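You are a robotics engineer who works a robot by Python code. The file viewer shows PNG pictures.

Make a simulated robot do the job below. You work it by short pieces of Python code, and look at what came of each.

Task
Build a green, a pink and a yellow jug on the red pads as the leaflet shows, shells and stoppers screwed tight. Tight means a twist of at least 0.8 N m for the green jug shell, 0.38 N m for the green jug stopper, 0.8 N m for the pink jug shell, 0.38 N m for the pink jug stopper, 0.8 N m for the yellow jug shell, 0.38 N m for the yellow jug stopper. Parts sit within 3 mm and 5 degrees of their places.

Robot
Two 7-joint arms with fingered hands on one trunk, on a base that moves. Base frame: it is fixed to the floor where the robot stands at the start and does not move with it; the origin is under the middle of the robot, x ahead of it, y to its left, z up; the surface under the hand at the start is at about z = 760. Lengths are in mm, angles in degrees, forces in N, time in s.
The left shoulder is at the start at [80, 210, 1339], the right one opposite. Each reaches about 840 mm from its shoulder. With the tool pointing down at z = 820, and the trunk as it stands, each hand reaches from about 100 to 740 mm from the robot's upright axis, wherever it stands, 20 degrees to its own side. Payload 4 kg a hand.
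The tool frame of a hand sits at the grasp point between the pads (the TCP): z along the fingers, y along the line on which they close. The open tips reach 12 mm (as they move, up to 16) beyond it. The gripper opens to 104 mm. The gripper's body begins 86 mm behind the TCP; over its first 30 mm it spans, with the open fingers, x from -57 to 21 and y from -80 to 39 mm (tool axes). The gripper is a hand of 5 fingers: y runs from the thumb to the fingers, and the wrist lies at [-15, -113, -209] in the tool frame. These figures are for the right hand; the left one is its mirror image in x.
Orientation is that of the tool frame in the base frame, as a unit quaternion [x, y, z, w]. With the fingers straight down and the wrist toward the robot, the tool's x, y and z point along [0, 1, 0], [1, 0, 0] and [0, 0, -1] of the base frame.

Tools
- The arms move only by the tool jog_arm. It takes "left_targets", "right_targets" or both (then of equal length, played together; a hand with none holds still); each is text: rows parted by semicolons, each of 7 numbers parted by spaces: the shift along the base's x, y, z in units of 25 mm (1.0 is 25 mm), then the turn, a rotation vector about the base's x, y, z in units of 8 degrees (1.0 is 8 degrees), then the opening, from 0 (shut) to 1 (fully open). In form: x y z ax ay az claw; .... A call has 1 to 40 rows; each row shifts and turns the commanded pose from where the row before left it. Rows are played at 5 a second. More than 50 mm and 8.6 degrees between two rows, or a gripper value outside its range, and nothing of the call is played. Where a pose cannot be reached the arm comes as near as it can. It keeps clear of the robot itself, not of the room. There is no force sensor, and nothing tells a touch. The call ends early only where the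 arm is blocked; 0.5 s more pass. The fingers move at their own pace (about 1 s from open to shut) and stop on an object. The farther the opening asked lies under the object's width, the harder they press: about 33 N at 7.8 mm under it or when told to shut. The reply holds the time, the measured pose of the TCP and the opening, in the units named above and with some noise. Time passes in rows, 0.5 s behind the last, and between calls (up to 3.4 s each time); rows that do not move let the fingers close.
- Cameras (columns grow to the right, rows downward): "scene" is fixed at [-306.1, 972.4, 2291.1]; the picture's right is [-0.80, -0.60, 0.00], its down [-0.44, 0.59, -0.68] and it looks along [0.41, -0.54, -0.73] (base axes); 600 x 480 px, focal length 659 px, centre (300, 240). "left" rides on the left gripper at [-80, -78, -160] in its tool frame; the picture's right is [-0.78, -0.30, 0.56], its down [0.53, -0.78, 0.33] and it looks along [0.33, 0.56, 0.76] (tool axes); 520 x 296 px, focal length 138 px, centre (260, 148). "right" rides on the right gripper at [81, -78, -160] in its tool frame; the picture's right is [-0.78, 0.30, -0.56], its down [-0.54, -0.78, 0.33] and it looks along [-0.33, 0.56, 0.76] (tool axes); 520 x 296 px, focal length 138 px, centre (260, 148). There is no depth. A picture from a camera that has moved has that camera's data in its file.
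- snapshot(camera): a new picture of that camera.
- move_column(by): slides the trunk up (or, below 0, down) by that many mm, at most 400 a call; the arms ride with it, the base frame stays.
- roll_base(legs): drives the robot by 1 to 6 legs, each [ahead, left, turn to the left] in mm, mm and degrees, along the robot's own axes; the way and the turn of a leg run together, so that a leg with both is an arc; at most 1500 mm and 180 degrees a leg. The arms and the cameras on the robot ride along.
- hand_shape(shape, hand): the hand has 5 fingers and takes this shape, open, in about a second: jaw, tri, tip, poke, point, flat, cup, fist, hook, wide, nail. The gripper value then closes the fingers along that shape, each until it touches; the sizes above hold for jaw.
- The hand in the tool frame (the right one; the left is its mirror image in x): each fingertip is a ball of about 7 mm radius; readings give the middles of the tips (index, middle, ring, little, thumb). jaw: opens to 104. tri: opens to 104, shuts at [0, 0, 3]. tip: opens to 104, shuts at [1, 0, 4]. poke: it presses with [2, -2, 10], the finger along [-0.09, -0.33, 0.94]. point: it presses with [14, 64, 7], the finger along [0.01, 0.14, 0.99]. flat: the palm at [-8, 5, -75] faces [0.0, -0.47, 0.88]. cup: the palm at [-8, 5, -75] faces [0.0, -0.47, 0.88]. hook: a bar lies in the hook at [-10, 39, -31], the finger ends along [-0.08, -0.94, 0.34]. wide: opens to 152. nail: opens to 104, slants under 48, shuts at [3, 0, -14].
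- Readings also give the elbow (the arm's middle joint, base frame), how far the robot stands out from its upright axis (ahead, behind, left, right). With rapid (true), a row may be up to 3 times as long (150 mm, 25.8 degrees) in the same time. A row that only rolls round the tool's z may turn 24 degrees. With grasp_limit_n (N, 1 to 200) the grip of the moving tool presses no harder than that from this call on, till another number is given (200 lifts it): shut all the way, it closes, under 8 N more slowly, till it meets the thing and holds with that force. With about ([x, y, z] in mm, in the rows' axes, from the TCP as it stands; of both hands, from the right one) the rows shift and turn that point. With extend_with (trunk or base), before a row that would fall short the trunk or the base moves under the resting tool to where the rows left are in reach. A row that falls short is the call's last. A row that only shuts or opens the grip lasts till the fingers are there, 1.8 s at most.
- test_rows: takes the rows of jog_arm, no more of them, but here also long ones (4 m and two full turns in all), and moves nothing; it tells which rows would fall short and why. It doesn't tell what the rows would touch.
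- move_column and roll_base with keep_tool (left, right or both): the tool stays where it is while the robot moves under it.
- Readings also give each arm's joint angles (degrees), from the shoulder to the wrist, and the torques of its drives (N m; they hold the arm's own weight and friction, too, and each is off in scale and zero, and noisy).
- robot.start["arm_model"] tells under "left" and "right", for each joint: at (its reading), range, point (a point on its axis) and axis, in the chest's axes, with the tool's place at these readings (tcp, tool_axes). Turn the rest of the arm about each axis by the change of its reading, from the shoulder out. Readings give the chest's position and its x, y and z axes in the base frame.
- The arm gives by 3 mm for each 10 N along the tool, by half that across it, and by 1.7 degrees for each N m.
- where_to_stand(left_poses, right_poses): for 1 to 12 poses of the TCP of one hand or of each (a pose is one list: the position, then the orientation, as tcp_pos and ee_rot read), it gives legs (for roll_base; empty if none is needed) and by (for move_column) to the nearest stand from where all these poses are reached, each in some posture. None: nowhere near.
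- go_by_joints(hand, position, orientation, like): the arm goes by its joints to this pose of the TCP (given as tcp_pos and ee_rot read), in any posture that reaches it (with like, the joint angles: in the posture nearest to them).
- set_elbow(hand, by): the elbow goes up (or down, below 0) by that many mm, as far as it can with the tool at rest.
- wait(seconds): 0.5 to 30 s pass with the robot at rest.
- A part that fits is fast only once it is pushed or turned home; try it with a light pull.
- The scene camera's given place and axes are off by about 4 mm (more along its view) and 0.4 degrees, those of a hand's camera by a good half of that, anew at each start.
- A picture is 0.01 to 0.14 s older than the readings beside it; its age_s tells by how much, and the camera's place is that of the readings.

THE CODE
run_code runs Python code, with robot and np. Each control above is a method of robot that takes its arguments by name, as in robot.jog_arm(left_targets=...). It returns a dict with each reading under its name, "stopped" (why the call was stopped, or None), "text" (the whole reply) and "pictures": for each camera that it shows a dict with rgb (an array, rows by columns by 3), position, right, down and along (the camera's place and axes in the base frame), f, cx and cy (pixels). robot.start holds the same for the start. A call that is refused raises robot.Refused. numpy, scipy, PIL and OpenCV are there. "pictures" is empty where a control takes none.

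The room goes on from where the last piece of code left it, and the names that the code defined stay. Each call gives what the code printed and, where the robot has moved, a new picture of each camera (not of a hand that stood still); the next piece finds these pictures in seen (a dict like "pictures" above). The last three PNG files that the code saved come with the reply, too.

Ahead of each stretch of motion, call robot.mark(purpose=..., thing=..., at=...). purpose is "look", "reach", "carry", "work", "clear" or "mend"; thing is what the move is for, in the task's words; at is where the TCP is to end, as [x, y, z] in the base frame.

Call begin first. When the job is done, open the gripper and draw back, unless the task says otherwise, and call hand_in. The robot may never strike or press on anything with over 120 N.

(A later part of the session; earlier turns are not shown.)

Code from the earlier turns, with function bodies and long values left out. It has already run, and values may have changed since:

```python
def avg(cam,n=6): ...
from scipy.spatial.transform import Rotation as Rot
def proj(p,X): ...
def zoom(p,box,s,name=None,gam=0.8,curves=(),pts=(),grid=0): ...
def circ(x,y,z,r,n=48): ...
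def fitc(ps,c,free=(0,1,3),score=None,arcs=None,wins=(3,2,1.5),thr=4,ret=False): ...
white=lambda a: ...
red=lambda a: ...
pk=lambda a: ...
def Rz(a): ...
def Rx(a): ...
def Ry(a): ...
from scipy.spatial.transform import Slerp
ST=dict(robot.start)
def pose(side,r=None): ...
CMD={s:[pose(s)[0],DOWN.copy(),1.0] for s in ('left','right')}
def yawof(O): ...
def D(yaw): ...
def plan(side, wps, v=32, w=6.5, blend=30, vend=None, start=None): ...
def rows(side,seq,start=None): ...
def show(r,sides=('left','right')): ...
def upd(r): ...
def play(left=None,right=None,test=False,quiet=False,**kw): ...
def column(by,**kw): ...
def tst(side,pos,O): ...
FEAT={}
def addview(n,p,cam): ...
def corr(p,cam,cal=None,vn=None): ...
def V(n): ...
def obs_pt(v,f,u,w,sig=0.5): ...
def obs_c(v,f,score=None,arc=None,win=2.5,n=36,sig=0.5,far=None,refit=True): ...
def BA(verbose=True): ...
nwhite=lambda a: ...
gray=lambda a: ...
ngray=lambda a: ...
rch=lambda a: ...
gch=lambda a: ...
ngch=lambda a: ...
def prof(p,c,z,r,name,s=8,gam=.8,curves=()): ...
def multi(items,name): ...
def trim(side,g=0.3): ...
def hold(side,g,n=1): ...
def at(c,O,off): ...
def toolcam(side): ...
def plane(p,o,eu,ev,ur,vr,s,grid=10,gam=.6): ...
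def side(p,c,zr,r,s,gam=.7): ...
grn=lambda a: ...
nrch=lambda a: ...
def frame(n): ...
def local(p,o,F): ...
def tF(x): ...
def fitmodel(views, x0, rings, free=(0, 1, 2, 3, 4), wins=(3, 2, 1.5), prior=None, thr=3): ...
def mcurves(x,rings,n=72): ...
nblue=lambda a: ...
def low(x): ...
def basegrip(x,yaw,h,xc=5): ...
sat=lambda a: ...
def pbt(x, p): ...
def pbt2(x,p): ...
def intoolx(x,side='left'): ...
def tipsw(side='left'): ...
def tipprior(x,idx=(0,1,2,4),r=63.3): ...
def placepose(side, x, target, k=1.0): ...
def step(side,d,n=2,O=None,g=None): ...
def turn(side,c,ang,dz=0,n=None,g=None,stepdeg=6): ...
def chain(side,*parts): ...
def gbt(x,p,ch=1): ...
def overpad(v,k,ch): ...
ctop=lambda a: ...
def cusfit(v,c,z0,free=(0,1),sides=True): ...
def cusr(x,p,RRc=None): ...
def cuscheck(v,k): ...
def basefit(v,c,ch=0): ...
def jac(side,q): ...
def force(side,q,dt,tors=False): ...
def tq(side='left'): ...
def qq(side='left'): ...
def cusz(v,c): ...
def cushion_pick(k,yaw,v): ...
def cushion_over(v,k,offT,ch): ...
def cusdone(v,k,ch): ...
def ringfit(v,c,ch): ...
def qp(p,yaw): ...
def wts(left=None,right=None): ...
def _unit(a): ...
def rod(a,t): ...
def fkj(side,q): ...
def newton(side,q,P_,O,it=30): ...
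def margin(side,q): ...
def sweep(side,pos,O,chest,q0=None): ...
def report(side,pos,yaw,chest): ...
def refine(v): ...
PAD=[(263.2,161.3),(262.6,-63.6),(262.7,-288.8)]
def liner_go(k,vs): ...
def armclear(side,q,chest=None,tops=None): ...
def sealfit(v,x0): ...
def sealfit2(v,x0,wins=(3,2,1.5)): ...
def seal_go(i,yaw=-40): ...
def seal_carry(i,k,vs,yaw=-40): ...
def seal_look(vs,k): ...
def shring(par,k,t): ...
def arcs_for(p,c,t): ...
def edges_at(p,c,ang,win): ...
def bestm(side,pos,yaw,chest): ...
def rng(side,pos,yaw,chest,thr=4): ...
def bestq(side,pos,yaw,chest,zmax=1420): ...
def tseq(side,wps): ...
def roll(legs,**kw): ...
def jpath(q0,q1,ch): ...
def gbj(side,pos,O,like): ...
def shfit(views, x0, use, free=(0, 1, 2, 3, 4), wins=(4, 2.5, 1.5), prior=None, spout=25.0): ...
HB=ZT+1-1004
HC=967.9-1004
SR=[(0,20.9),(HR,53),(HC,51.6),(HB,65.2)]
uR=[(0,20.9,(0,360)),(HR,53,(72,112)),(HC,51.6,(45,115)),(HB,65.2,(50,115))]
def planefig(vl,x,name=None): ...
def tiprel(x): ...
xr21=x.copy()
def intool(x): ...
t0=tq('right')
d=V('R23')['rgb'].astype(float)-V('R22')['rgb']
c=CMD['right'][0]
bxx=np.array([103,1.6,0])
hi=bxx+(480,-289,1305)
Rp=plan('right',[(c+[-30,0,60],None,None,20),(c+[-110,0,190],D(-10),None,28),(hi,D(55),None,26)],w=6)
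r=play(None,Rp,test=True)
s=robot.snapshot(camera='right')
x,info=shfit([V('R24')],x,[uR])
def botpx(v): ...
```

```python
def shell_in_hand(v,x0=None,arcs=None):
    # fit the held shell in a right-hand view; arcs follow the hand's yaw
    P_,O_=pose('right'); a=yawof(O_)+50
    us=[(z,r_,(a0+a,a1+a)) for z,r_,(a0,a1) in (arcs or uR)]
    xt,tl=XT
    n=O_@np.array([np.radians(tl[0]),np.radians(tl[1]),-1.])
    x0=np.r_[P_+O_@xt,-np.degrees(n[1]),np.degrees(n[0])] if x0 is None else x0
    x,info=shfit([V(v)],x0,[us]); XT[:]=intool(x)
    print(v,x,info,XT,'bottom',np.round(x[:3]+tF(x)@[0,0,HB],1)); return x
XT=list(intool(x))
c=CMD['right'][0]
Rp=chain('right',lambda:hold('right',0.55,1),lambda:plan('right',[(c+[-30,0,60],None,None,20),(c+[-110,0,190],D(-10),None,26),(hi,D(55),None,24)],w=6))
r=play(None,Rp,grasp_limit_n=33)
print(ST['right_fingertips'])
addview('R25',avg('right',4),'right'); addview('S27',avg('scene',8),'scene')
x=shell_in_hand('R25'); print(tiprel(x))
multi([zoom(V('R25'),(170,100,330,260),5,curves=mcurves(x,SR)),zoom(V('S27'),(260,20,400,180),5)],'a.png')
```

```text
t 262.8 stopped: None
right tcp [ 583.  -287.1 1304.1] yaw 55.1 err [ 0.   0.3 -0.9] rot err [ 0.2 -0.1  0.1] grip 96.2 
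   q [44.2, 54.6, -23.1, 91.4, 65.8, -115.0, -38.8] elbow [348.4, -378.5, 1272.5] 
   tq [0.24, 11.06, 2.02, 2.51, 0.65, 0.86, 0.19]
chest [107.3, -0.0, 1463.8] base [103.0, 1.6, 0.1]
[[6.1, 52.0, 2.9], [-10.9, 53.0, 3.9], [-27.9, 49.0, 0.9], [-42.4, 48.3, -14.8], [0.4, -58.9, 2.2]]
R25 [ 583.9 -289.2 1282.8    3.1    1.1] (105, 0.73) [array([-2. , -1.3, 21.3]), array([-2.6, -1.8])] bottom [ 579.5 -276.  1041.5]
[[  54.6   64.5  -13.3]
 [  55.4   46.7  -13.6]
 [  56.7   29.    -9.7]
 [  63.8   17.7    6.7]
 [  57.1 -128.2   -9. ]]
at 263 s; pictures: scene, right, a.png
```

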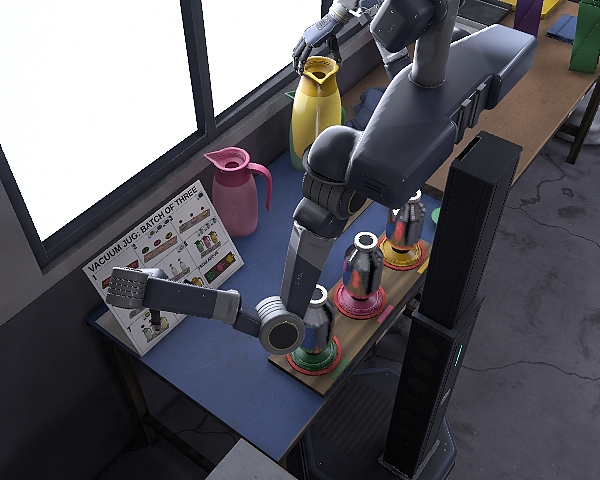

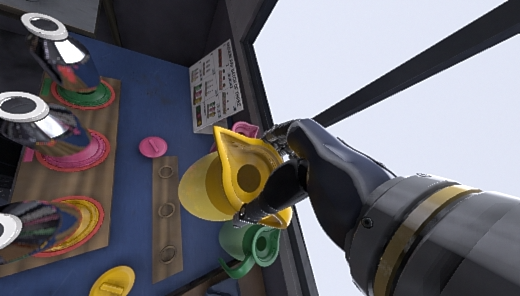

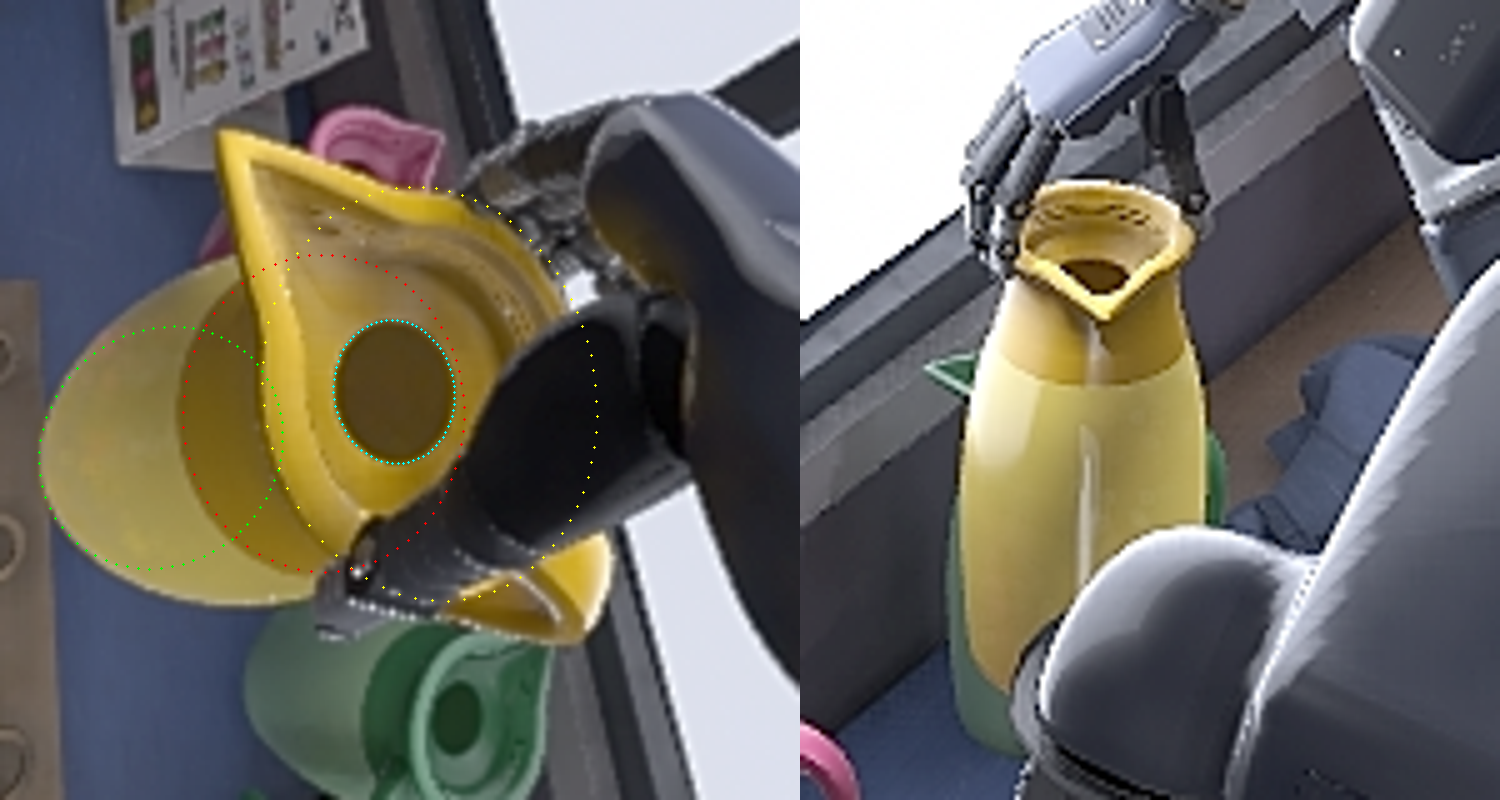

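```python
TB=np.array([0.3,0.0]); ZBIAS=4.0
def shell_true():
    # shell's hole centre and axis in the tool frame, bias taken off
    xt,tl=XT; tl=np.radians(np.array(tl)-TB)
    return np.array(xt)+[0,0,ZBIAS], _unit(np.array([tl[0],tl[1],-1.]))
def shell_cmd(target,yaw,k=1.0):
    xt,n=shell_true(); O=D(yaw); nw=O@n
    ax=np.cross(nw,[0,0,1]); O=Rot.from_rotvec(k*ax).as_matrix()@O
    return np.array(target,float)-O@xt,O
p,O=shell_cmd((535,-287.5,1299),70); print(p,np.round(O,3))
Rp=plan('right',[(p,O,None,16)],w=4)
r=play(None,Rp,test=True)
if 'every row' in r['text']:
    r=play(None,Rp)
    addview('R26',avg('right',4),'right'); x=shell_in_hand('R26')
    print([l for l in r['text'].split('\n') if 'reach' in l or 'allow' in l])
```

```text
[ 532.6 -284.4 1324.1] [[-0.9  0.3  0. ]
 [ 0.3  0.9 -0. ]
 [-0.1 -0.  -1. ]]
6 rows; every row is in reach
right fingertips at the last pose, as now bent (base frame): [[545.0, -233.0, 1319.0], [561.0, -239.0, 1319.0], [576.0, -248.0, 1323.0], [589.0, -253.0, 1339.0], [513.0, -340.0, 1324.0]]
t 264.5 stopped: None
right tcp [ 532.2 -284.9 1324. ] yaw 69.9 err [-0.4 -0.5 -0.1] rot err [ 0.1  0.1 -0.1] grip 96.2 
   q [56.5, 61.0, -36.3, 97.0, 85.4, -114.7, -42.3] elbow [316.1, -426.0, 1303.6] 
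   tq [-0.07, 10.97, 2.94, 1.11, 0.64, 0.82, 0.21]
chest [107.4, -0.3, 1461.8] base [103.0, 1.6, 0.1]
R26 [ 536.3 -288.4 1303.2    0.3   -0.2] (106, 0.71) [array([-4. , -1.3, 21.1]), array([-2.6, -2. ])] bottom [ 537.2 -287.3 1061.5]
["right joints allow a turn about the tool's z of: [130.0, -70.0]"]
at 264 s; pictures: scene, right
```

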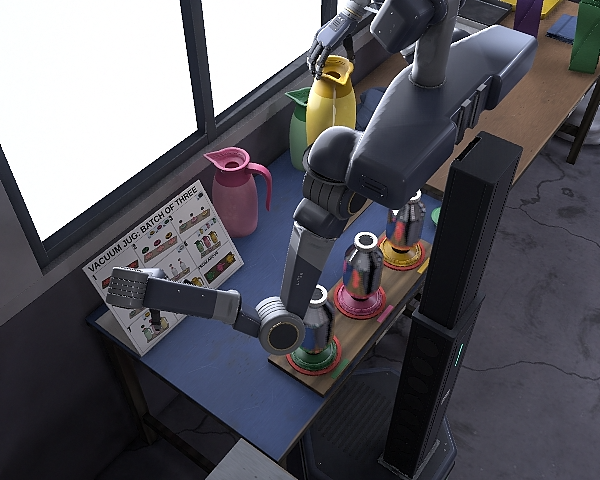

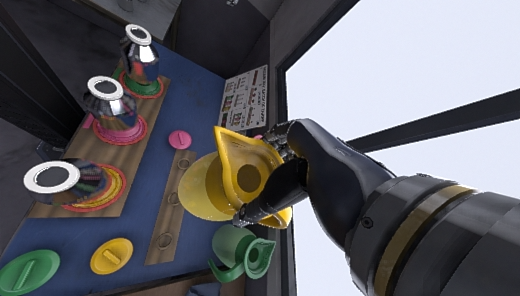

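```python
for k in range(3): obs_c('R26','pad%d'%k,rch,far=80,n=40)
print(refine('R26'))
for k in range(3): print(fitc(V('R26'),(*PAD[k],1030.5,30),free=(0,1),score=white,arcs=[(-80,80)]), fitc(V('R26'),(*PAD[k],1030.5,19.3),free=(0,1),score=nwhite))
r=roll([[-272,0,0]])
addview('R27',avg('right',4),'right'); addview('S28',avg('scene',8),'scene'); x=shell_in_hand('R27')
obs_c('R27','pad1',rch,arc=(150,330),n=50); obs_c('R27','pad0',rch,arc=(180,330),n=40); obs_c('R27','pad2',rch,arc=(110,210),n=40); print(refine('R27')); x=shell_in_hand('R27',x)
multi([zoom(V('R27'),(130,60,330,260),4,curves=mcurves(x,SR)+[circ(*PAD[2],786.4,75,60)]),zoom(V('S28'),(340,110,480,290),4.4)],'a.png')
```

```text
[-0.2 -0.3  0.5  0.2  0.  -0. ]
(array([ 262.8,  160.8, 1030.5,   30. ]), (69, 0.33)) (array([ 262.1,  161.2, 1030.5,   19.3]), (66, 0.38))
(array([ 264.7,  -67.4, 1030.5,   30. ]), (71, 0.61)) (array([ 261.3,  -62.1, 1030.5,   19.3]), (65, 0.34))
(array([ 265.6, -288.8, 1030.5,   30. ]), (72, 0.26)) (array([ 262.3, -288. , 1030.5,   19.3]), (68, 0.35))
t 267.0 stopped: None
left tcp [ 173.7  469.4 1150.1] yaw -49.7 err [-0.2  1.6  0.1] rot err [0.1 0.  0.1] grip 77.3 
   q [85.5, 40.2, -39.3, 82.9, 66.3, -109.9, -76.7] elbow [-94.8, 392.2, 1220.9] 
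   tq [0.09, 9.17, 3.03, 2.62, 0.82, 0.46, -0.04]
right tcp [ 255.3 -284.4 1324.3] yaw 69.9 err [-1.9  3.   0.2] rot err [ 0.2  0.1 -0.3] grip 96.3 
   q [56.4, 61.0, -36.2, 97.0, 85.3, -114.7, -42.3] elbow [42.2, -430.0, 1302.3] 
   tq [-0.22, 11.25, 2.3, 0.96, 0.51, 1.02, 0.13]
chest [-172.5, -0.5, 1461.1] base [-173.4, -2.9, 0.3]
R27 [ 257.1 -288.8 1305.3    0.3   -0.1] (106, 0.89) [array([-2.3, -3. , 19.2]), array([-2.7, -1.9])] bottom [ 257.5 -287.6 1063.6]
[ 0.1 -0.1 -0.6  0.  -0.   0.1]
R27 [ 256.7 -288.8 1305.9    0.3   -0.1] (106, 0.89) [array([-1.9, -3.1, 18.7]), array([-2.8, -2. ])] bottom [ 256.9 -287.3 1064.2]
at 267 s; pictures: scene, right, left, a.png
```

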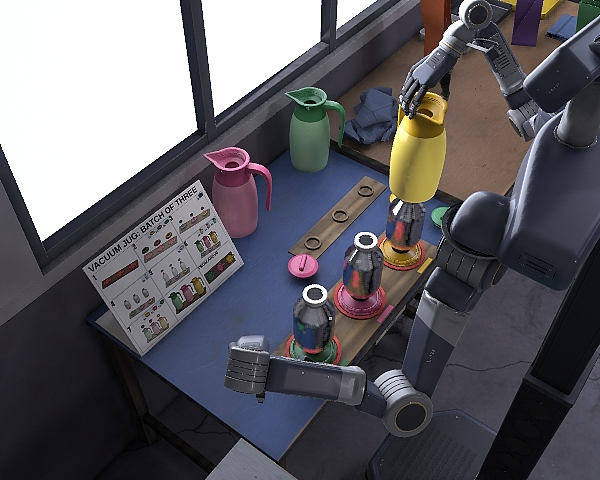

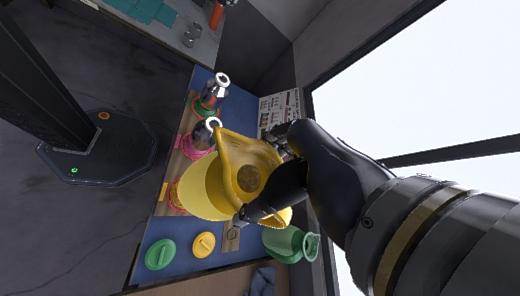

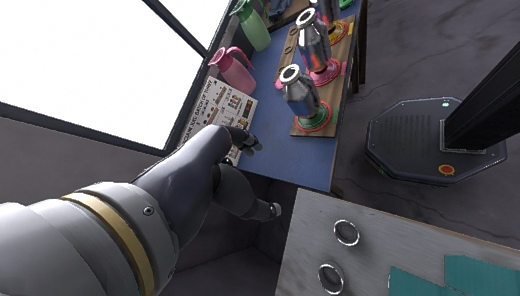

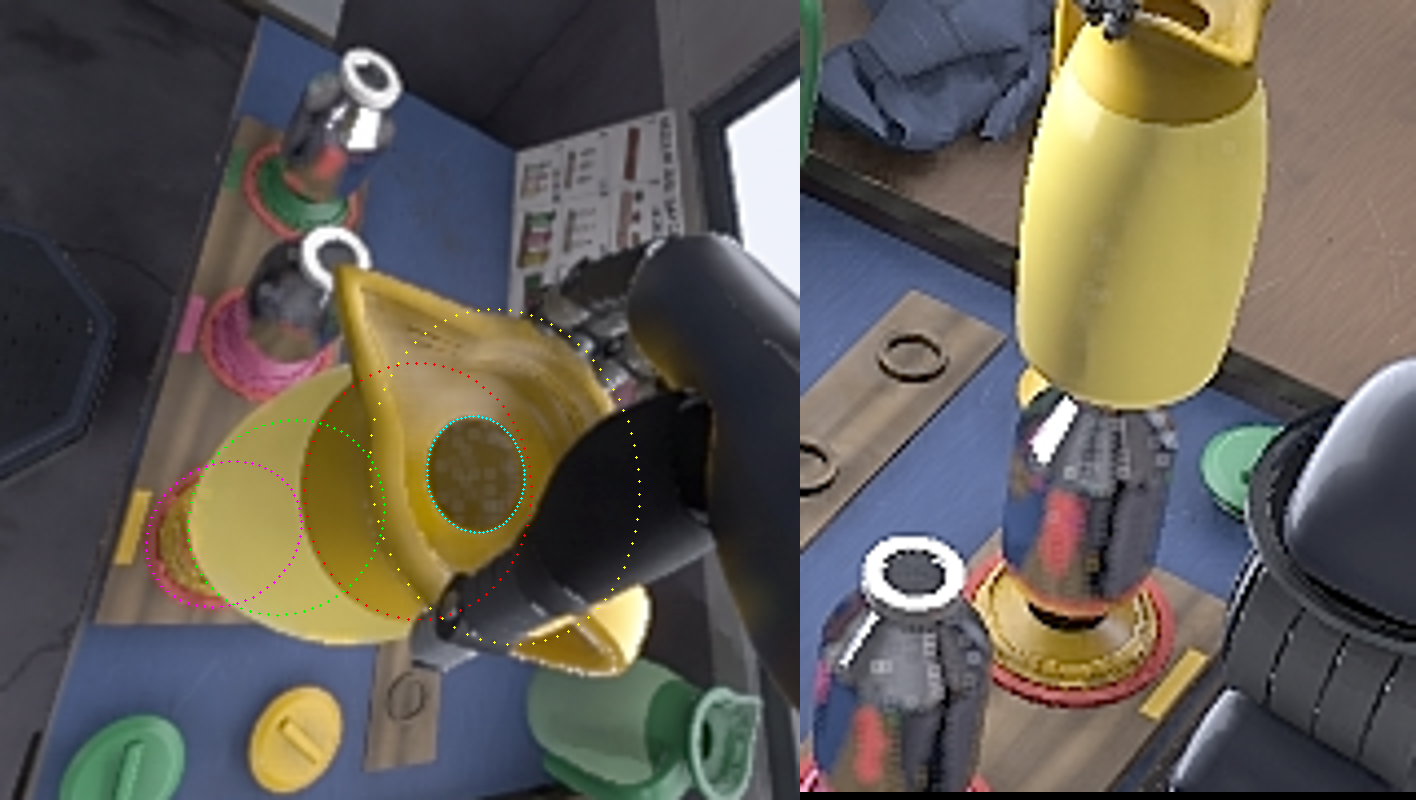

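```python
def shell_scene(v,x0,free=(0,1)):
    p=V(v); a=np.degrees(np.arctan2(p['position'][1]-x0[1],p['position'][0]-x0[0]))
    out=[]
    for z,r_ in ((HB,65.2),(HC,51.6)):
        c=x0[:3]+tF(x0)@[0,0,z]-[0,0,ZBIAS]
        cc,info=fitc(p,(*c,r_),free=(0,1),arcs=[(a-65,a+65)],wins=(2.5,1.5,1.2))
        d=cc[:2]-c[:2]; u=np.array([np.cos(np.radians(a)),np.sin(np.radians(a))])
        out.append((np.round(cc[:3],1),'toward cam %.1f across %.1f'%(d@u,d@[-u[1],u[0]]),info))
    return out
print(shell_scene('S28',x), fitc(V('S28'),FEAT['pad2'],free=(0,1),score=rch,arcs=[(60,200)]))
c=CMD['right'][0]; d=np.r_[PAD[2]-x[:2],0]*[1,1,0]; print(d)
Rp=plan('right',[(c+d+[0,0,-18],None,None,9),(c+d+[0,0,-120],None,None,15),(c+d+[0,0,-228],None,None,13)])
r=play(None,Rp,test=True)
```

```text
[(array([ 256. , -284.3, 1060.2]), 'toward cam 3.1 across -0.4', (70, 0.65)), (array([ 257.6, -284.4, 1265.8]), 'toward cam 3.4 across -2.5', (72, 0.7))] (array([ 263.1, -287.9,  786.4,   75.1]), (70, 0.47))
[ 6. -0.  0.]
20 rows; every row is in reach
right fingertips at the last pose, as now bent (base frame): [[274.0, -233.0, 1091.0], [290.0, -239.0, 1091.0], [305.0, -248.0, 1095.0], [318.0, -253.0, 1112.0], [242.0, -339.0, 1096.0]]
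at 267 s; pictures: scene
```

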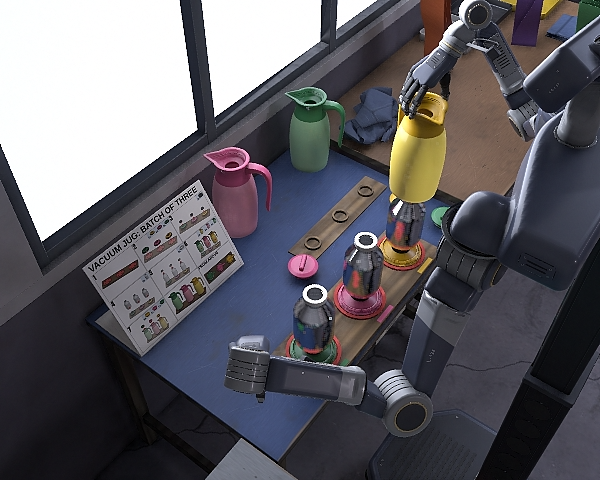

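```python
d=np.array([5.8,-1.2,0])
Rp=plan('right',[(c+d+[0,0,-18],None,None,9),(c+d+[0,0,-120],None,None,15),(c+d+[0,0,-238],None,None,13)])
robot.mark(purpose="carry",thing="yellow jug shell",at=[261,-286,1060])
r=play(None,Rp)
def shell_look(vr,vs,k,box=(350,160,470,290)):
    global x
    addview(vr,avg('right',4),'right'); addview(vs,avg('scene',8),'scene')
    P_,O_=pose('right'); a=np.degrees(np.arctan2(*(V(vr)['position'][:2]-PAD[k])[::-1]))
    obs_c(vr,'pad%d'%k,rch,arc=(a-60,a+60),n=50)
    for j in range(3):
        if abs(j-k)==1 and 0<proj(V(vr),FEAT['pad%d'%j][:3])[0]<230 and 0<proj(V(vr),FEAT['pad%d'%j][:3])[1]<296:
            b=np.degrees(np.arctan2(*(V(vr)['position'][:2]-PAD[j])[::-1])); obs_c(vr,'pad%d'%j,rch,arc=(b-70,b+70),n=40)
    print(refine(vr)); x=shell_in_hand(vr); print(shell_scene(vs,x))
    multi([zoom(V(vr),(130,90,310,270),4.4,curves=mcurves(x,SR)+[circ(*FEAT['pad%d'%k],60)]),zoom(V(vs),box,6)],'a.png')
shell_look('R28','S29',2)
```

```text
t 271.3 stopped: None
right tcp [ 260.9 -284.7 1085.6] yaw 70.0 err [-2.1  3.9 -0.5] rot err [ 0.1  0.2 -0.1] grip 96.3 
   q [75.3, 38.1, -69.3, 89.2, 68.7, -87.6, -70.3] elbow [-63.8, -385.9, 1221.0] 
   tq [0.61, 7.68, 2.59, 4.11, 0.98, 0.54, 0.17]
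chest [-170.2, 0.1, 1461.7] base [-173.2, -2.9, 0.3]
[ 0.3  0.2  0.3 -0.   0.1 -0. ]
R28 [ 265.  -288.7 1061.9   -0.1   -0.1] (105, 0.86) [array([-4.1, -1.6, 24. ]), array([-2.5, -1.6])] bottom [ 265.4 -289.3  820.2]
[(array([ 266.2, -287.8,  816.2]), 'toward cam 1.0 across -1.3', (69, 0.76)), (array([ 266.3, -289.1, 1021.8]), 'toward cam -0.8 across -1.0', (72, 0.38))]
at 271 s; pictures: scene, right, a.png
```

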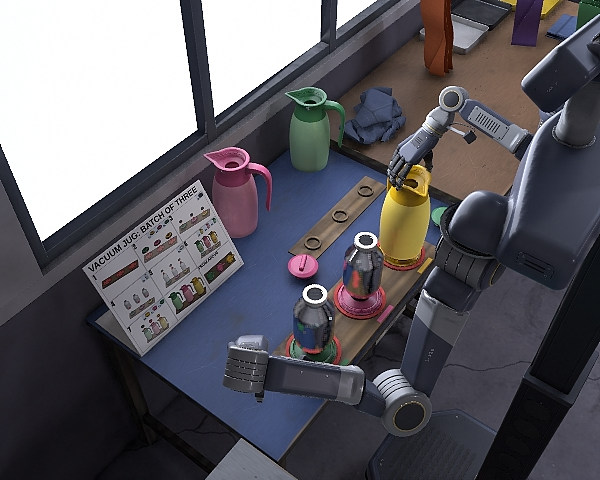

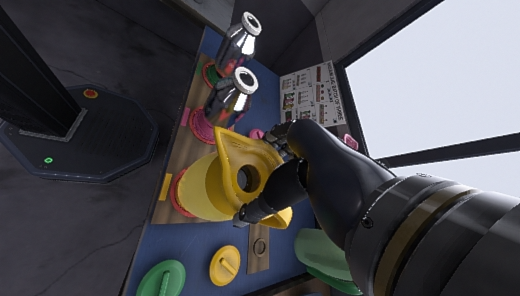

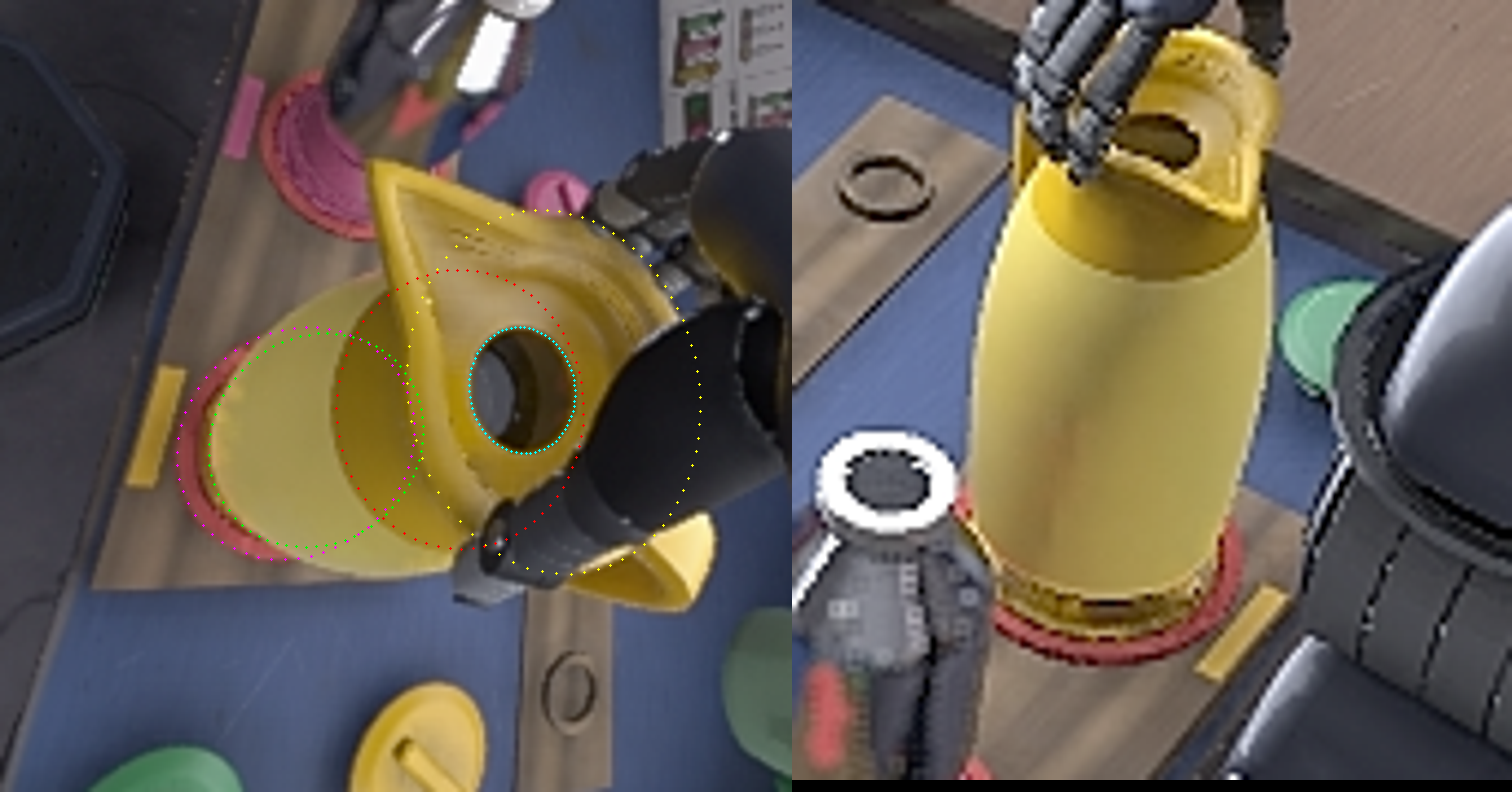

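```python
t0=tq('right')
r=play(None,chain('right',lambda:step('right',(-2.7,0.3,-9),2),lambda:step('right',(0,0,-15),6)))
print(force('right',qq('right'),tq('right')-t0,True)[0],ST['right_fingertips'])
shell_look('R29','S30',2)
```

```text
t 273.1 stopped: None
right tcp [ 259.6 -282.5 1068.8] yaw 69.9 err [-0.7  5.8  6.7] rot err [-0.2 -0.2 -0.3] grip 96.1 
   q [76.1, 36.1, -70.4, 87.8, 67.0, -86.0, -72.6] elbow [-70.4, -384.4, 1214.1] 
   tq [0.39, 4.95, -0.3, 0.39, -0.49, 0.56, -0.03]
chest [-172.2, 1.3, 1461.0] base [-173.2, -2.9, 0.3]
[-2.4 -0.7 16.  -0. ] [[5.9, 50.2, 3.2], [-10.4, 51.0, 3.5], [-28.5, 48.3, -0.1], [-42.4, 48.3, -14.8], [0.4, -60.5, 1.5]]
[ 0.3 -0.1  0.4  0.1  0.1 -0.1]
R29 [ 261.4 -287.4 1048.3   -0.3   -0.4] (107, 0.85) [array([-2.2, -3.3, 20.8]), array([-2.7, -1.8])] bottom [ 262.9 -288.6  806.6]
[(array([ 263.4, -288.4,  802.6]), 'toward cam -0.0 across -0.5', (65, 0.45)), (array([ 262.9, -286.9, 1008.2]), 'toward cam 0.1 across -1.5', (72, 0.51))]
at 273 s; pictures: scene, right, a.png
```

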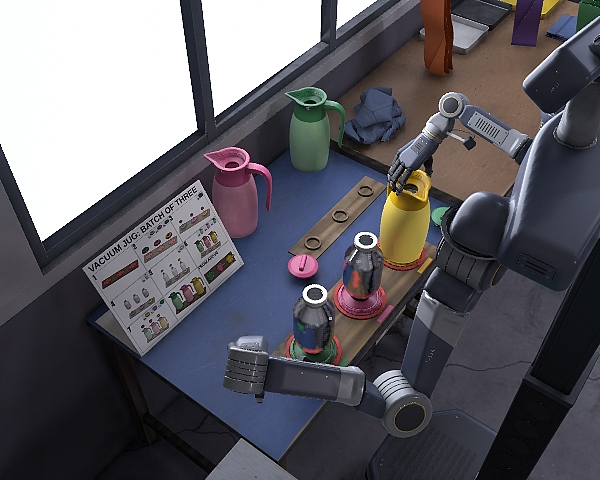

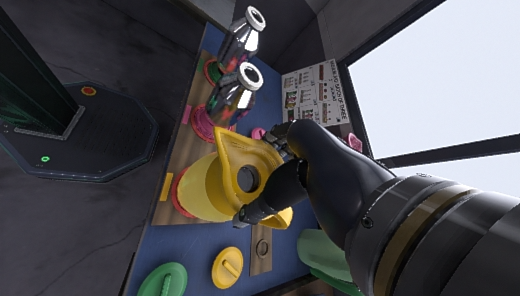

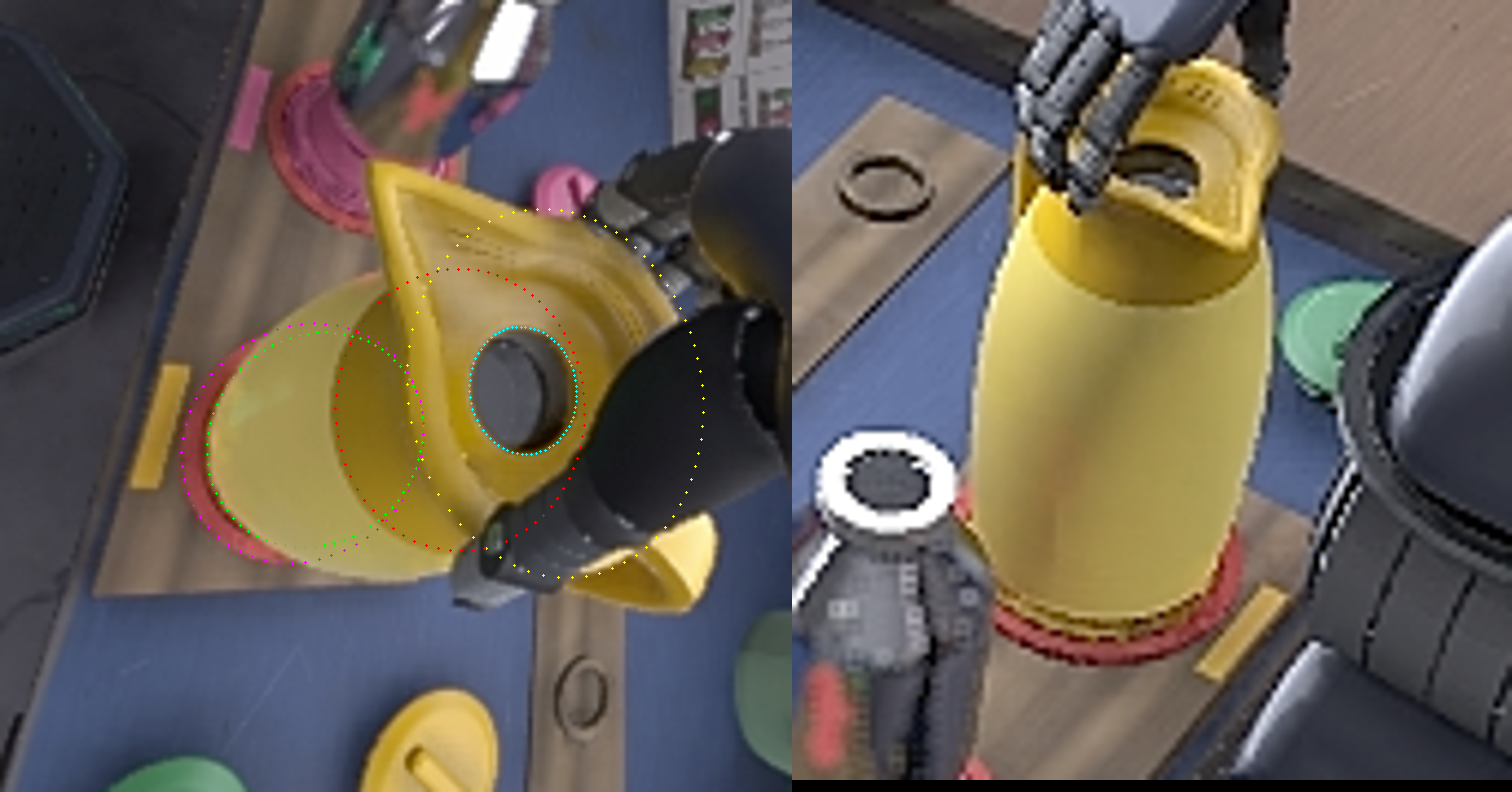

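```python
robot.mark(purpose="work",thing="yellow jug shell",at=[262,-289,1060])
def axis_cmd(xt):
    p,O,g=CMD['right']; return (p+O@np.array(xt))[:2]
XA=(-3.4,-1.7,25)
def rep(side='right'):
    P_,O_=pose(side); e=np.degrees(Rot.from_matrix(O_@CMD[side][1].T).as_rotvec())
    print('F,Tz',np.round(force(side,qq(side),tq(side)-t0,True)[0],2),'yaw err %.2f'%e[2],'tips',ST[side+'_fingertips'], [l for l in ST['text'].split('\n') if 'reach' in l or 'allow' in l and side in l])
Rp=chain('right',lambda:step('right',(0.3,-0.6,2.5),1),lambda:turn('right',axis_cmd(XA),-60,dz=-0.8,stepdeg=6))
r=play(None,Rp); rep()
shell_look('R30','S31',2)
```

```text
t 275.7 stopped: None
right tcp [ 264.5 -281.4 1067.9] yaw 10.6 err [-1.3  6.4  4.1] rot err [-0.  -0.3  0.4] grip 97.3 
   q [90.0, 7.2, -73.1, 107.2, 19.9, -75.7, -25.4] elbow [-114.3, -239.8, 1163.4] 
   tq [1.39, 1.87, 0.08, 1.86, -0.47, 0.3, 0.06]
chest [-170.6, 3.5, 1461.1] base [-173.1, -2.9, 0.3]
F,Tz [-2.8  0.1  9.6 -0. ] yaw err 0.45 tips [[6.9, 50.4, 4.3], [-11.7, 50.0, 4.6], [-26.6, 46.6, 0.6], [-42.4, 48.3, -14.8], [0.8, -60.7, 0.6]] ["right joints allow a turn about the tool's z of: [70.0, -190.0]"]
[-0.2  0.1  0.7 -0.   0.1 -0. ]
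R30 [ 262.9 -287.1 1043.8   -0.4    0.1] (105, 0.94) [array([-4.1, -2. , 24.4]), array([-2.6, -1.3])] bottom [ 262.6 -288.9  802.1]
[(array([ 265. , -290.6,  798.1]), 'toward cam -2.5 across -1.5', (67, 0.8)), (array([ 264. , -290.6, 1003.7]), 'toward cam -3.4 across 0.3', (72, 0.51))]
at 276 s; pictures: scene, right, a.png
```

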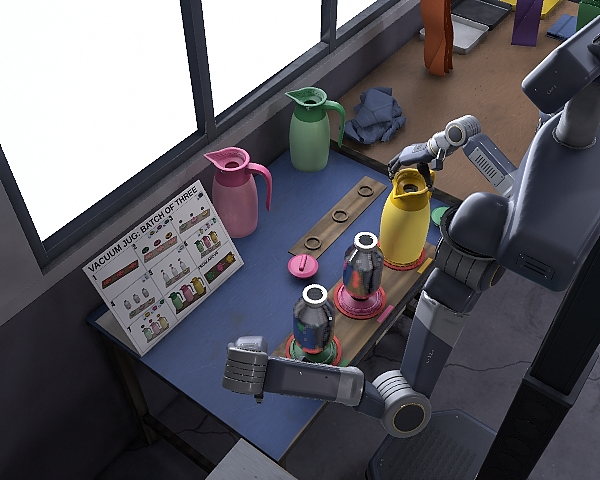

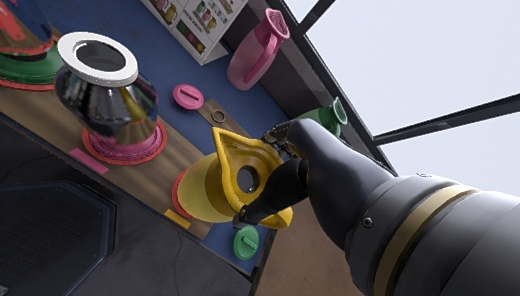

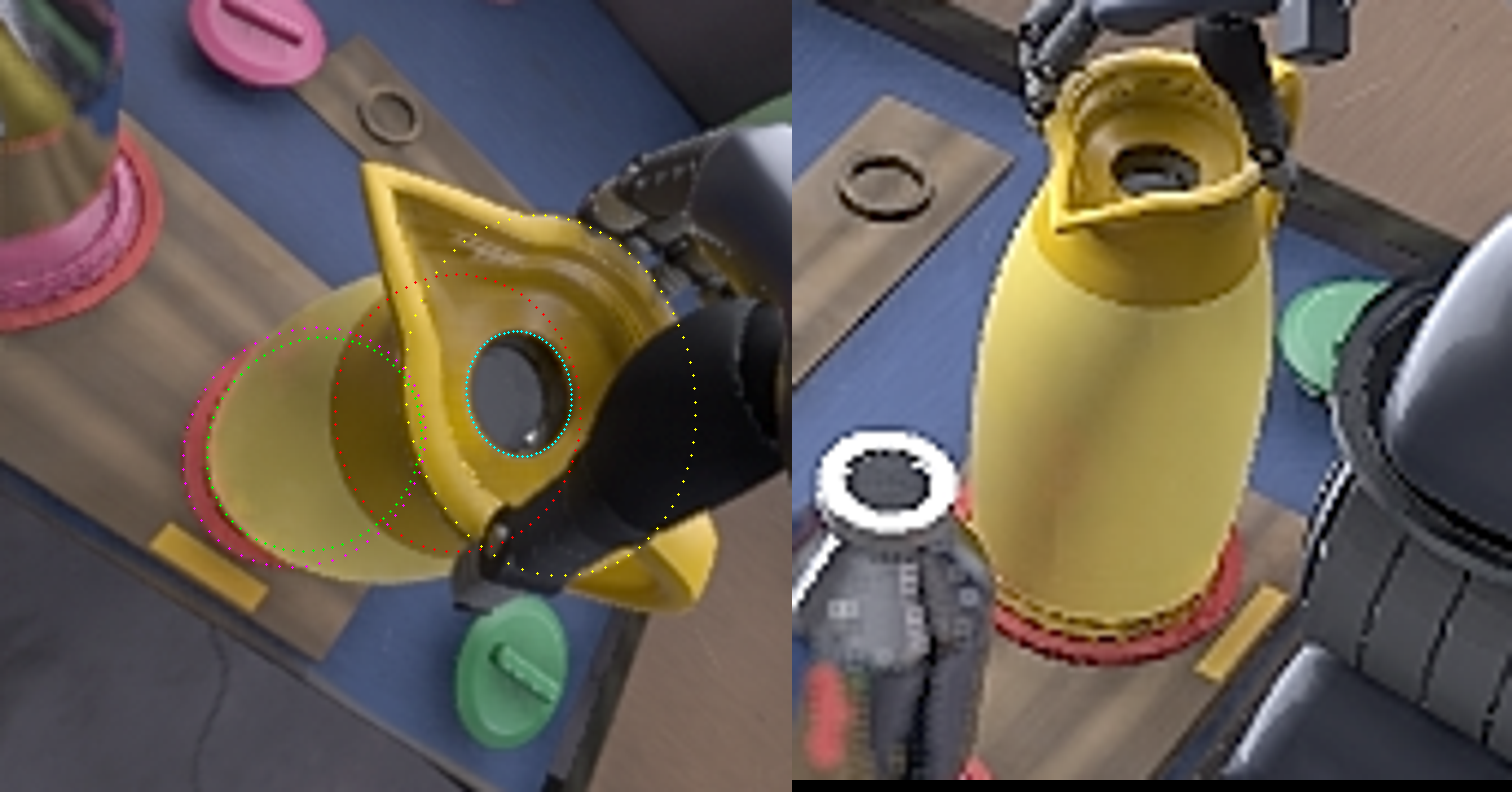

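```python
Rp=turn('right',axis_cmd(XA),-120,dz=-1.5,stepdeg=7)
r=play(None,Rp,test=True)
print(rng('right',(265,-285,1066),-110,ST['chest position']))
print(rng('right',(265,-285,1066),-60,ST['chest position']))
o=sweep('right',*pose('right'),np.array(ST['chest position']),q0=qq('right'))
for a in o[::3]: print(a[0],np.round(a[1]),round(a[2][0]),np.round(a[3]))
```

```text
18 rows; every row is in reach
right fingertips at the last pose, as now bent (base frame): [[255.0, -343.0, 1056.0], [239.0, -336.0, 1056.0], [225.0, -328.0, 1061.0], [210.0, -324.0, 1077.0], [287.0, -236.0, 1062.0]]
best m 45(J3) el [  67.   17. 1342.] q [ -50.   66.  102.   82. -105.  -68.   85.] | low m 5 el [   5. -143. 1185.] q [ -28.   26.   32.   82.  -52. -110.   93.]
best m 40(J1) el [ -17.   19. 1279.] q [-67.  52. 105. 103. -63. -52.  23.] | low m25 el [ -82. -207. 1161.] q [ -1.   6.  -1. 103. -32. -90.  57.]
-39 [  14.  109. -187.  107.  -33.  -36.  187.] -40 [ 175. -274. 1579.]
-36 [  25.  109. -176.  107.  -27.  -31.  171.] -29 [ 155. -328. 1580.]
-33 [  35.  108. -166.  107.  -19.  -28.  153.] -19 [ 132. -372. 1572.]
-30 [  43.  105. -157.  107.   -9.  -26.  135.] -10 [ 108. -408. 1558.]
-27 [  50.  102. -150.  107.    2.  -25.  117.] -3 [  83. -438. 1539.]
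-24 [  57.   97. -143.  107.   13.  -26.   98.] 4 [  56. -463. 1515.]
-21 [  64.   91. -135.  107.   22.  -29.   80.] 12 [  25. -483. 1483.]
-18 [  71.   84. -128.  107.   30.  -34.   62.] 19 [ -11. -496. 1440.]
-15 [  78.   73. -120.  107.   35.  -40.   45.] 27 [ -49. -495. 1385.]
-12 [  84.   61. -113.  107.   36.  -48.   29.] 23 [ -86. -474. 1323.]
-9 [  90.   47. -105.  107.   35.  -57.   14.] 17 [-113. -432. 1262.]
-6 [ 95.  33. -97. 107.  31. -65.  -1.] 12 [-126. -370. 1211.]
-3 [ 96.  19. -88. 107.  25. -71. -14.] 11 [-123. -299. 1176.]
0 [ 89.   8. -73. 107.  20. -75. -24.] 18 [-111. -245. 1163.]
2 [ 79.   5. -61. 107.  19. -76. -27.] 28 [-107. -229. 1162.]
5 [ 63.   4. -44. 107.  17. -77. -29.] 38 [-103. -218. 1161.]
8 [ 47.   3. -26. 107.  17. -77. -31.] 38 [-101. -212. 1161.]
11 [ 30.   3.  -9. 107.  16. -78. -31.] 37 [ -99. -207. 1161.]
14 [ 13.   3.   8. 107.  16. -78. -32.] 37 [ -97. -203. 1161.]
17 [ -3.   3.  25. 107.  15. -78. -33.] 37 [ -96. -199. 1161.]
20 [-20.   4.  43. 107.  15. -78. -34.] 37 [ -93. -193. 1161.]
23 [-36.   5.  60. 107.  14. -79. -36.] 36 [ -89. -183. 1162.]
26 [-50.  10.  78. 107.  11. -80. -41.] 35 [ -76. -157. 1165.]
29 [-54.  22.  91. 107.   4. -81. -54.] 34 [ -42. -104. 1184.]
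32 [-51.  37.  99. 107.  -5. -81. -68.] 34 [   5.  -54. 1223.]
35 [-46.  51. 107. 107. -13. -79. -83.] 36 [  56.  -23. 1277.]
38 [-40.  65. 115. 107. -21. -75. -97.] 32 [ 104.  -16. 1341.]
at 276 s; pictures: scene
```

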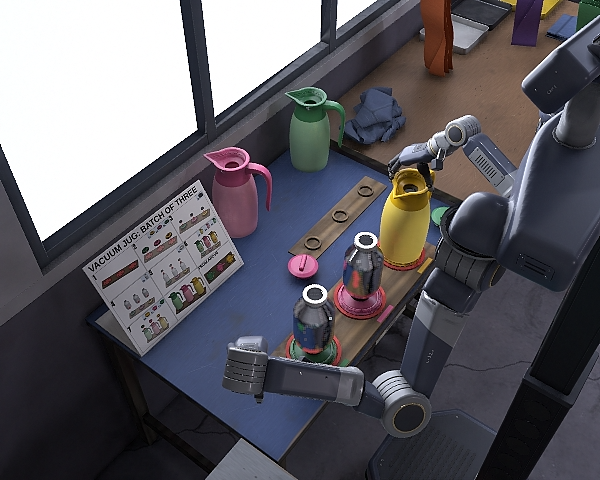

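```python
def track(side,q,poses,chest,W=None,sub=6):
    q=np.array(q,float); W=np.ones(7) if W is None else np.array(W,float); out=[]
    P0,O0=fkj(side,q)[:2]
    prev=(P0,O0)
    for P_,O in poses:
        P_=np.array(P_)-chest
        S=Slerp([0,1],Rot.from_matrix(np.array([prev[1],O])))
        for k in range(1,sub+1):
            Pt=prev[0]+(P_-prev[0])*k/sub; Ot=S(k/sub).as_matrix()
            for it in range(2):
                a,b,J,ps=fkj(side,q)
                e=np.r_[Pt-a,Rot.from_matrix(Ot@b.T).as_rotvec()*200]
                Jw=J/W; q=q+np.degrees(Jw.T@np.linalg.solve(Jw@Jw.T+1e-3*np.eye(6),e)/W)
        prev=(P_,O); out.append((q.copy(),ps[3]+chest))
    return out
ch=np.array(ST['chest position'])
qa=[76.1,36.1,-70.4,87.8,67.0,-86.0,-72.6]
Ot=Rz(-70+0)@np.eye(3)
Ob=CMD['right'][1]; yb=yawof(Ob)
seq=[((262,-283,1068),Rz(y-yb)@Ob) for y in np.arange(64,9,-6)]
for W in (None,[2,2,1.5,1.5,1,1,1],[3,3,2,2,1,1,1]):
    print(np.round(track('right',qa,seq,ch,W)[-1][0]))
print(qq('right'))
seq=[((262,-283,1068),Rz(y-yb)@Ob) for y in np.arange(0,-121,-10)]
for (q,e),y in zip(track('right',qq('right'),seq,ch),np.arange(0,-121,-10)): print(y,np.round(q),np.round(e))
```

```text
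[ 91.   8. -75. 107.  20. -76. -24.]
[ 95.  12. -81. 107.  21. -75. -20.]
[ 96.  14. -85. 107.  23. -74. -18.]
[ 90.    7.2 -73.1 107.2  19.9 -75.7 -25.4]
0 [ 89.   3. -73. 109.  10. -75. -15.] [-112. -218. 1161.]
-10 [ 88.   0. -74. 109.   0. -74.  -4.] [-112. -204. 1161.]
-20 [ 86.   1. -76. 109.  -8. -75.  10.] [-112. -207. 1161.]
-30 [ 80.   5. -78. 109. -14. -79.  27.] [-109. -230. 1162.]
-40 [ 72.  10. -76. 107. -17. -86.  43.] [ -97. -257. 1165.]
-50 [ 63.  14. -73. 104. -18. -93.  57.] [ -80. -275. 1169.]
-60 [  55.   18.  -69.  101.  -18. -100.   69.] [ -60. -287. 1173.]
-70 [  48.   21.  -65.   98.  -17. -106.   80.] [ -39. -293. 1178.]
-80 [  41.   24.  -60.   94.  -15. -112.   89.] [ -20. -294. 1183.]
-90 [  36.   26.  -56.   90.  -13. -117.   99.] [  -3. -293. 1188.]
-100 [  31.   29.  -51.   86.  -11. -121.  107.] [  12. -290. 1192.]
-110 [  27.   31.  -46.   81.   -8. -125.  116.] [  25. -285. 1196.]
-120 [  24.   32.  -41.   77.   -6. -128.  124.] [  37. -280. 1200.]
at 276 s; pictures: none, as the robot has not moved
```

```python
Rp=turn('right',axis_cmd(XA),-90,dz=-1.5,stepdeg=7)
r=play(None,Rp); rep()
shell_look('R31','S32',2)
def zscene(v,k):
    p=V(v); c=np.array(FEAT['pad%d'%k][:2])+SOFF[k]; a=np.degrees(np.arctan2(p['position'][1]-c[1],p['position'][0]-c[0]))
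    out=[]
    for z,r_ in ((HB,65.2),(HC,51.6)):
        cc,info=fitc(p,(*c,x[2]-ZBIAS+z,r_),free=(2,),arcs=[(a-45,a+45)],wins=(2.5,1.5,1.2)); out.append(round(cc[2]-z+HB-1,1))
    return out
SOFF=[np.zeros(2),np.zeros(2),np.array([.7,.9])]
print([zscene(v,2) for v in ('S30','S31','S32')])
```

```text
t 278.6 stopped: None
right tcp [ 267.2 -289.5 1067.7] yaw -79.5 err [-2.   4.9  5.4] rot err [-0.2 -0.4  0.4] grip 97.0 
   q [42.3, 23.9, -60.0, 93.9, -15.6, -110.7, 88.3] elbow [-19.5, -296.6, 1185.2] 
   tq [0.36, 3.97, 0.24, 0.77, 0.14, -0.13, 0.24]
chest [-170.6, 1.0, 1460.5] base [-173.2, -2.9, 0.3]
F,Tz [1.3 3.6 8.5 0.1] yaw err 0.37 tips [[5.7, 49.5, 3.2], [-11.7, 50.0, 4.6], [-27.9, 46.7, 0.2], [-42.4, 48.3, -14.8], [0.8, -60.7, 0.6]] ["right joints allow a turn about the tool's z of: [10.0, -270.0]"]
[-0.3 -0.1  0.9  0.2  0.  -0.1]
R31 [ 263.5 -287.3 1044.9   -0.2    0.1] (106, 0.82) [array([-2.2, -2.3, 23. ]), array([-2.4, -1.7])] bottom [ 263.2 -288.3  803.2]
[(array([ 264.3, -288.4,  799.2]), 'toward cam -0.6 across -0.9', (63, 0.71)), (array([ 263.4, -288.2, 1004.8]), 'toward cam -0.7 across 0.4', (72, 0.37))]
[[np.float64(802.4), np.float64(800.9)], [np.float64(801.2), np.float64(800.2)], [np.float64(799.8), np.float64(798.8)]]
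at 279 s; pictures: scene, right, a.png
```

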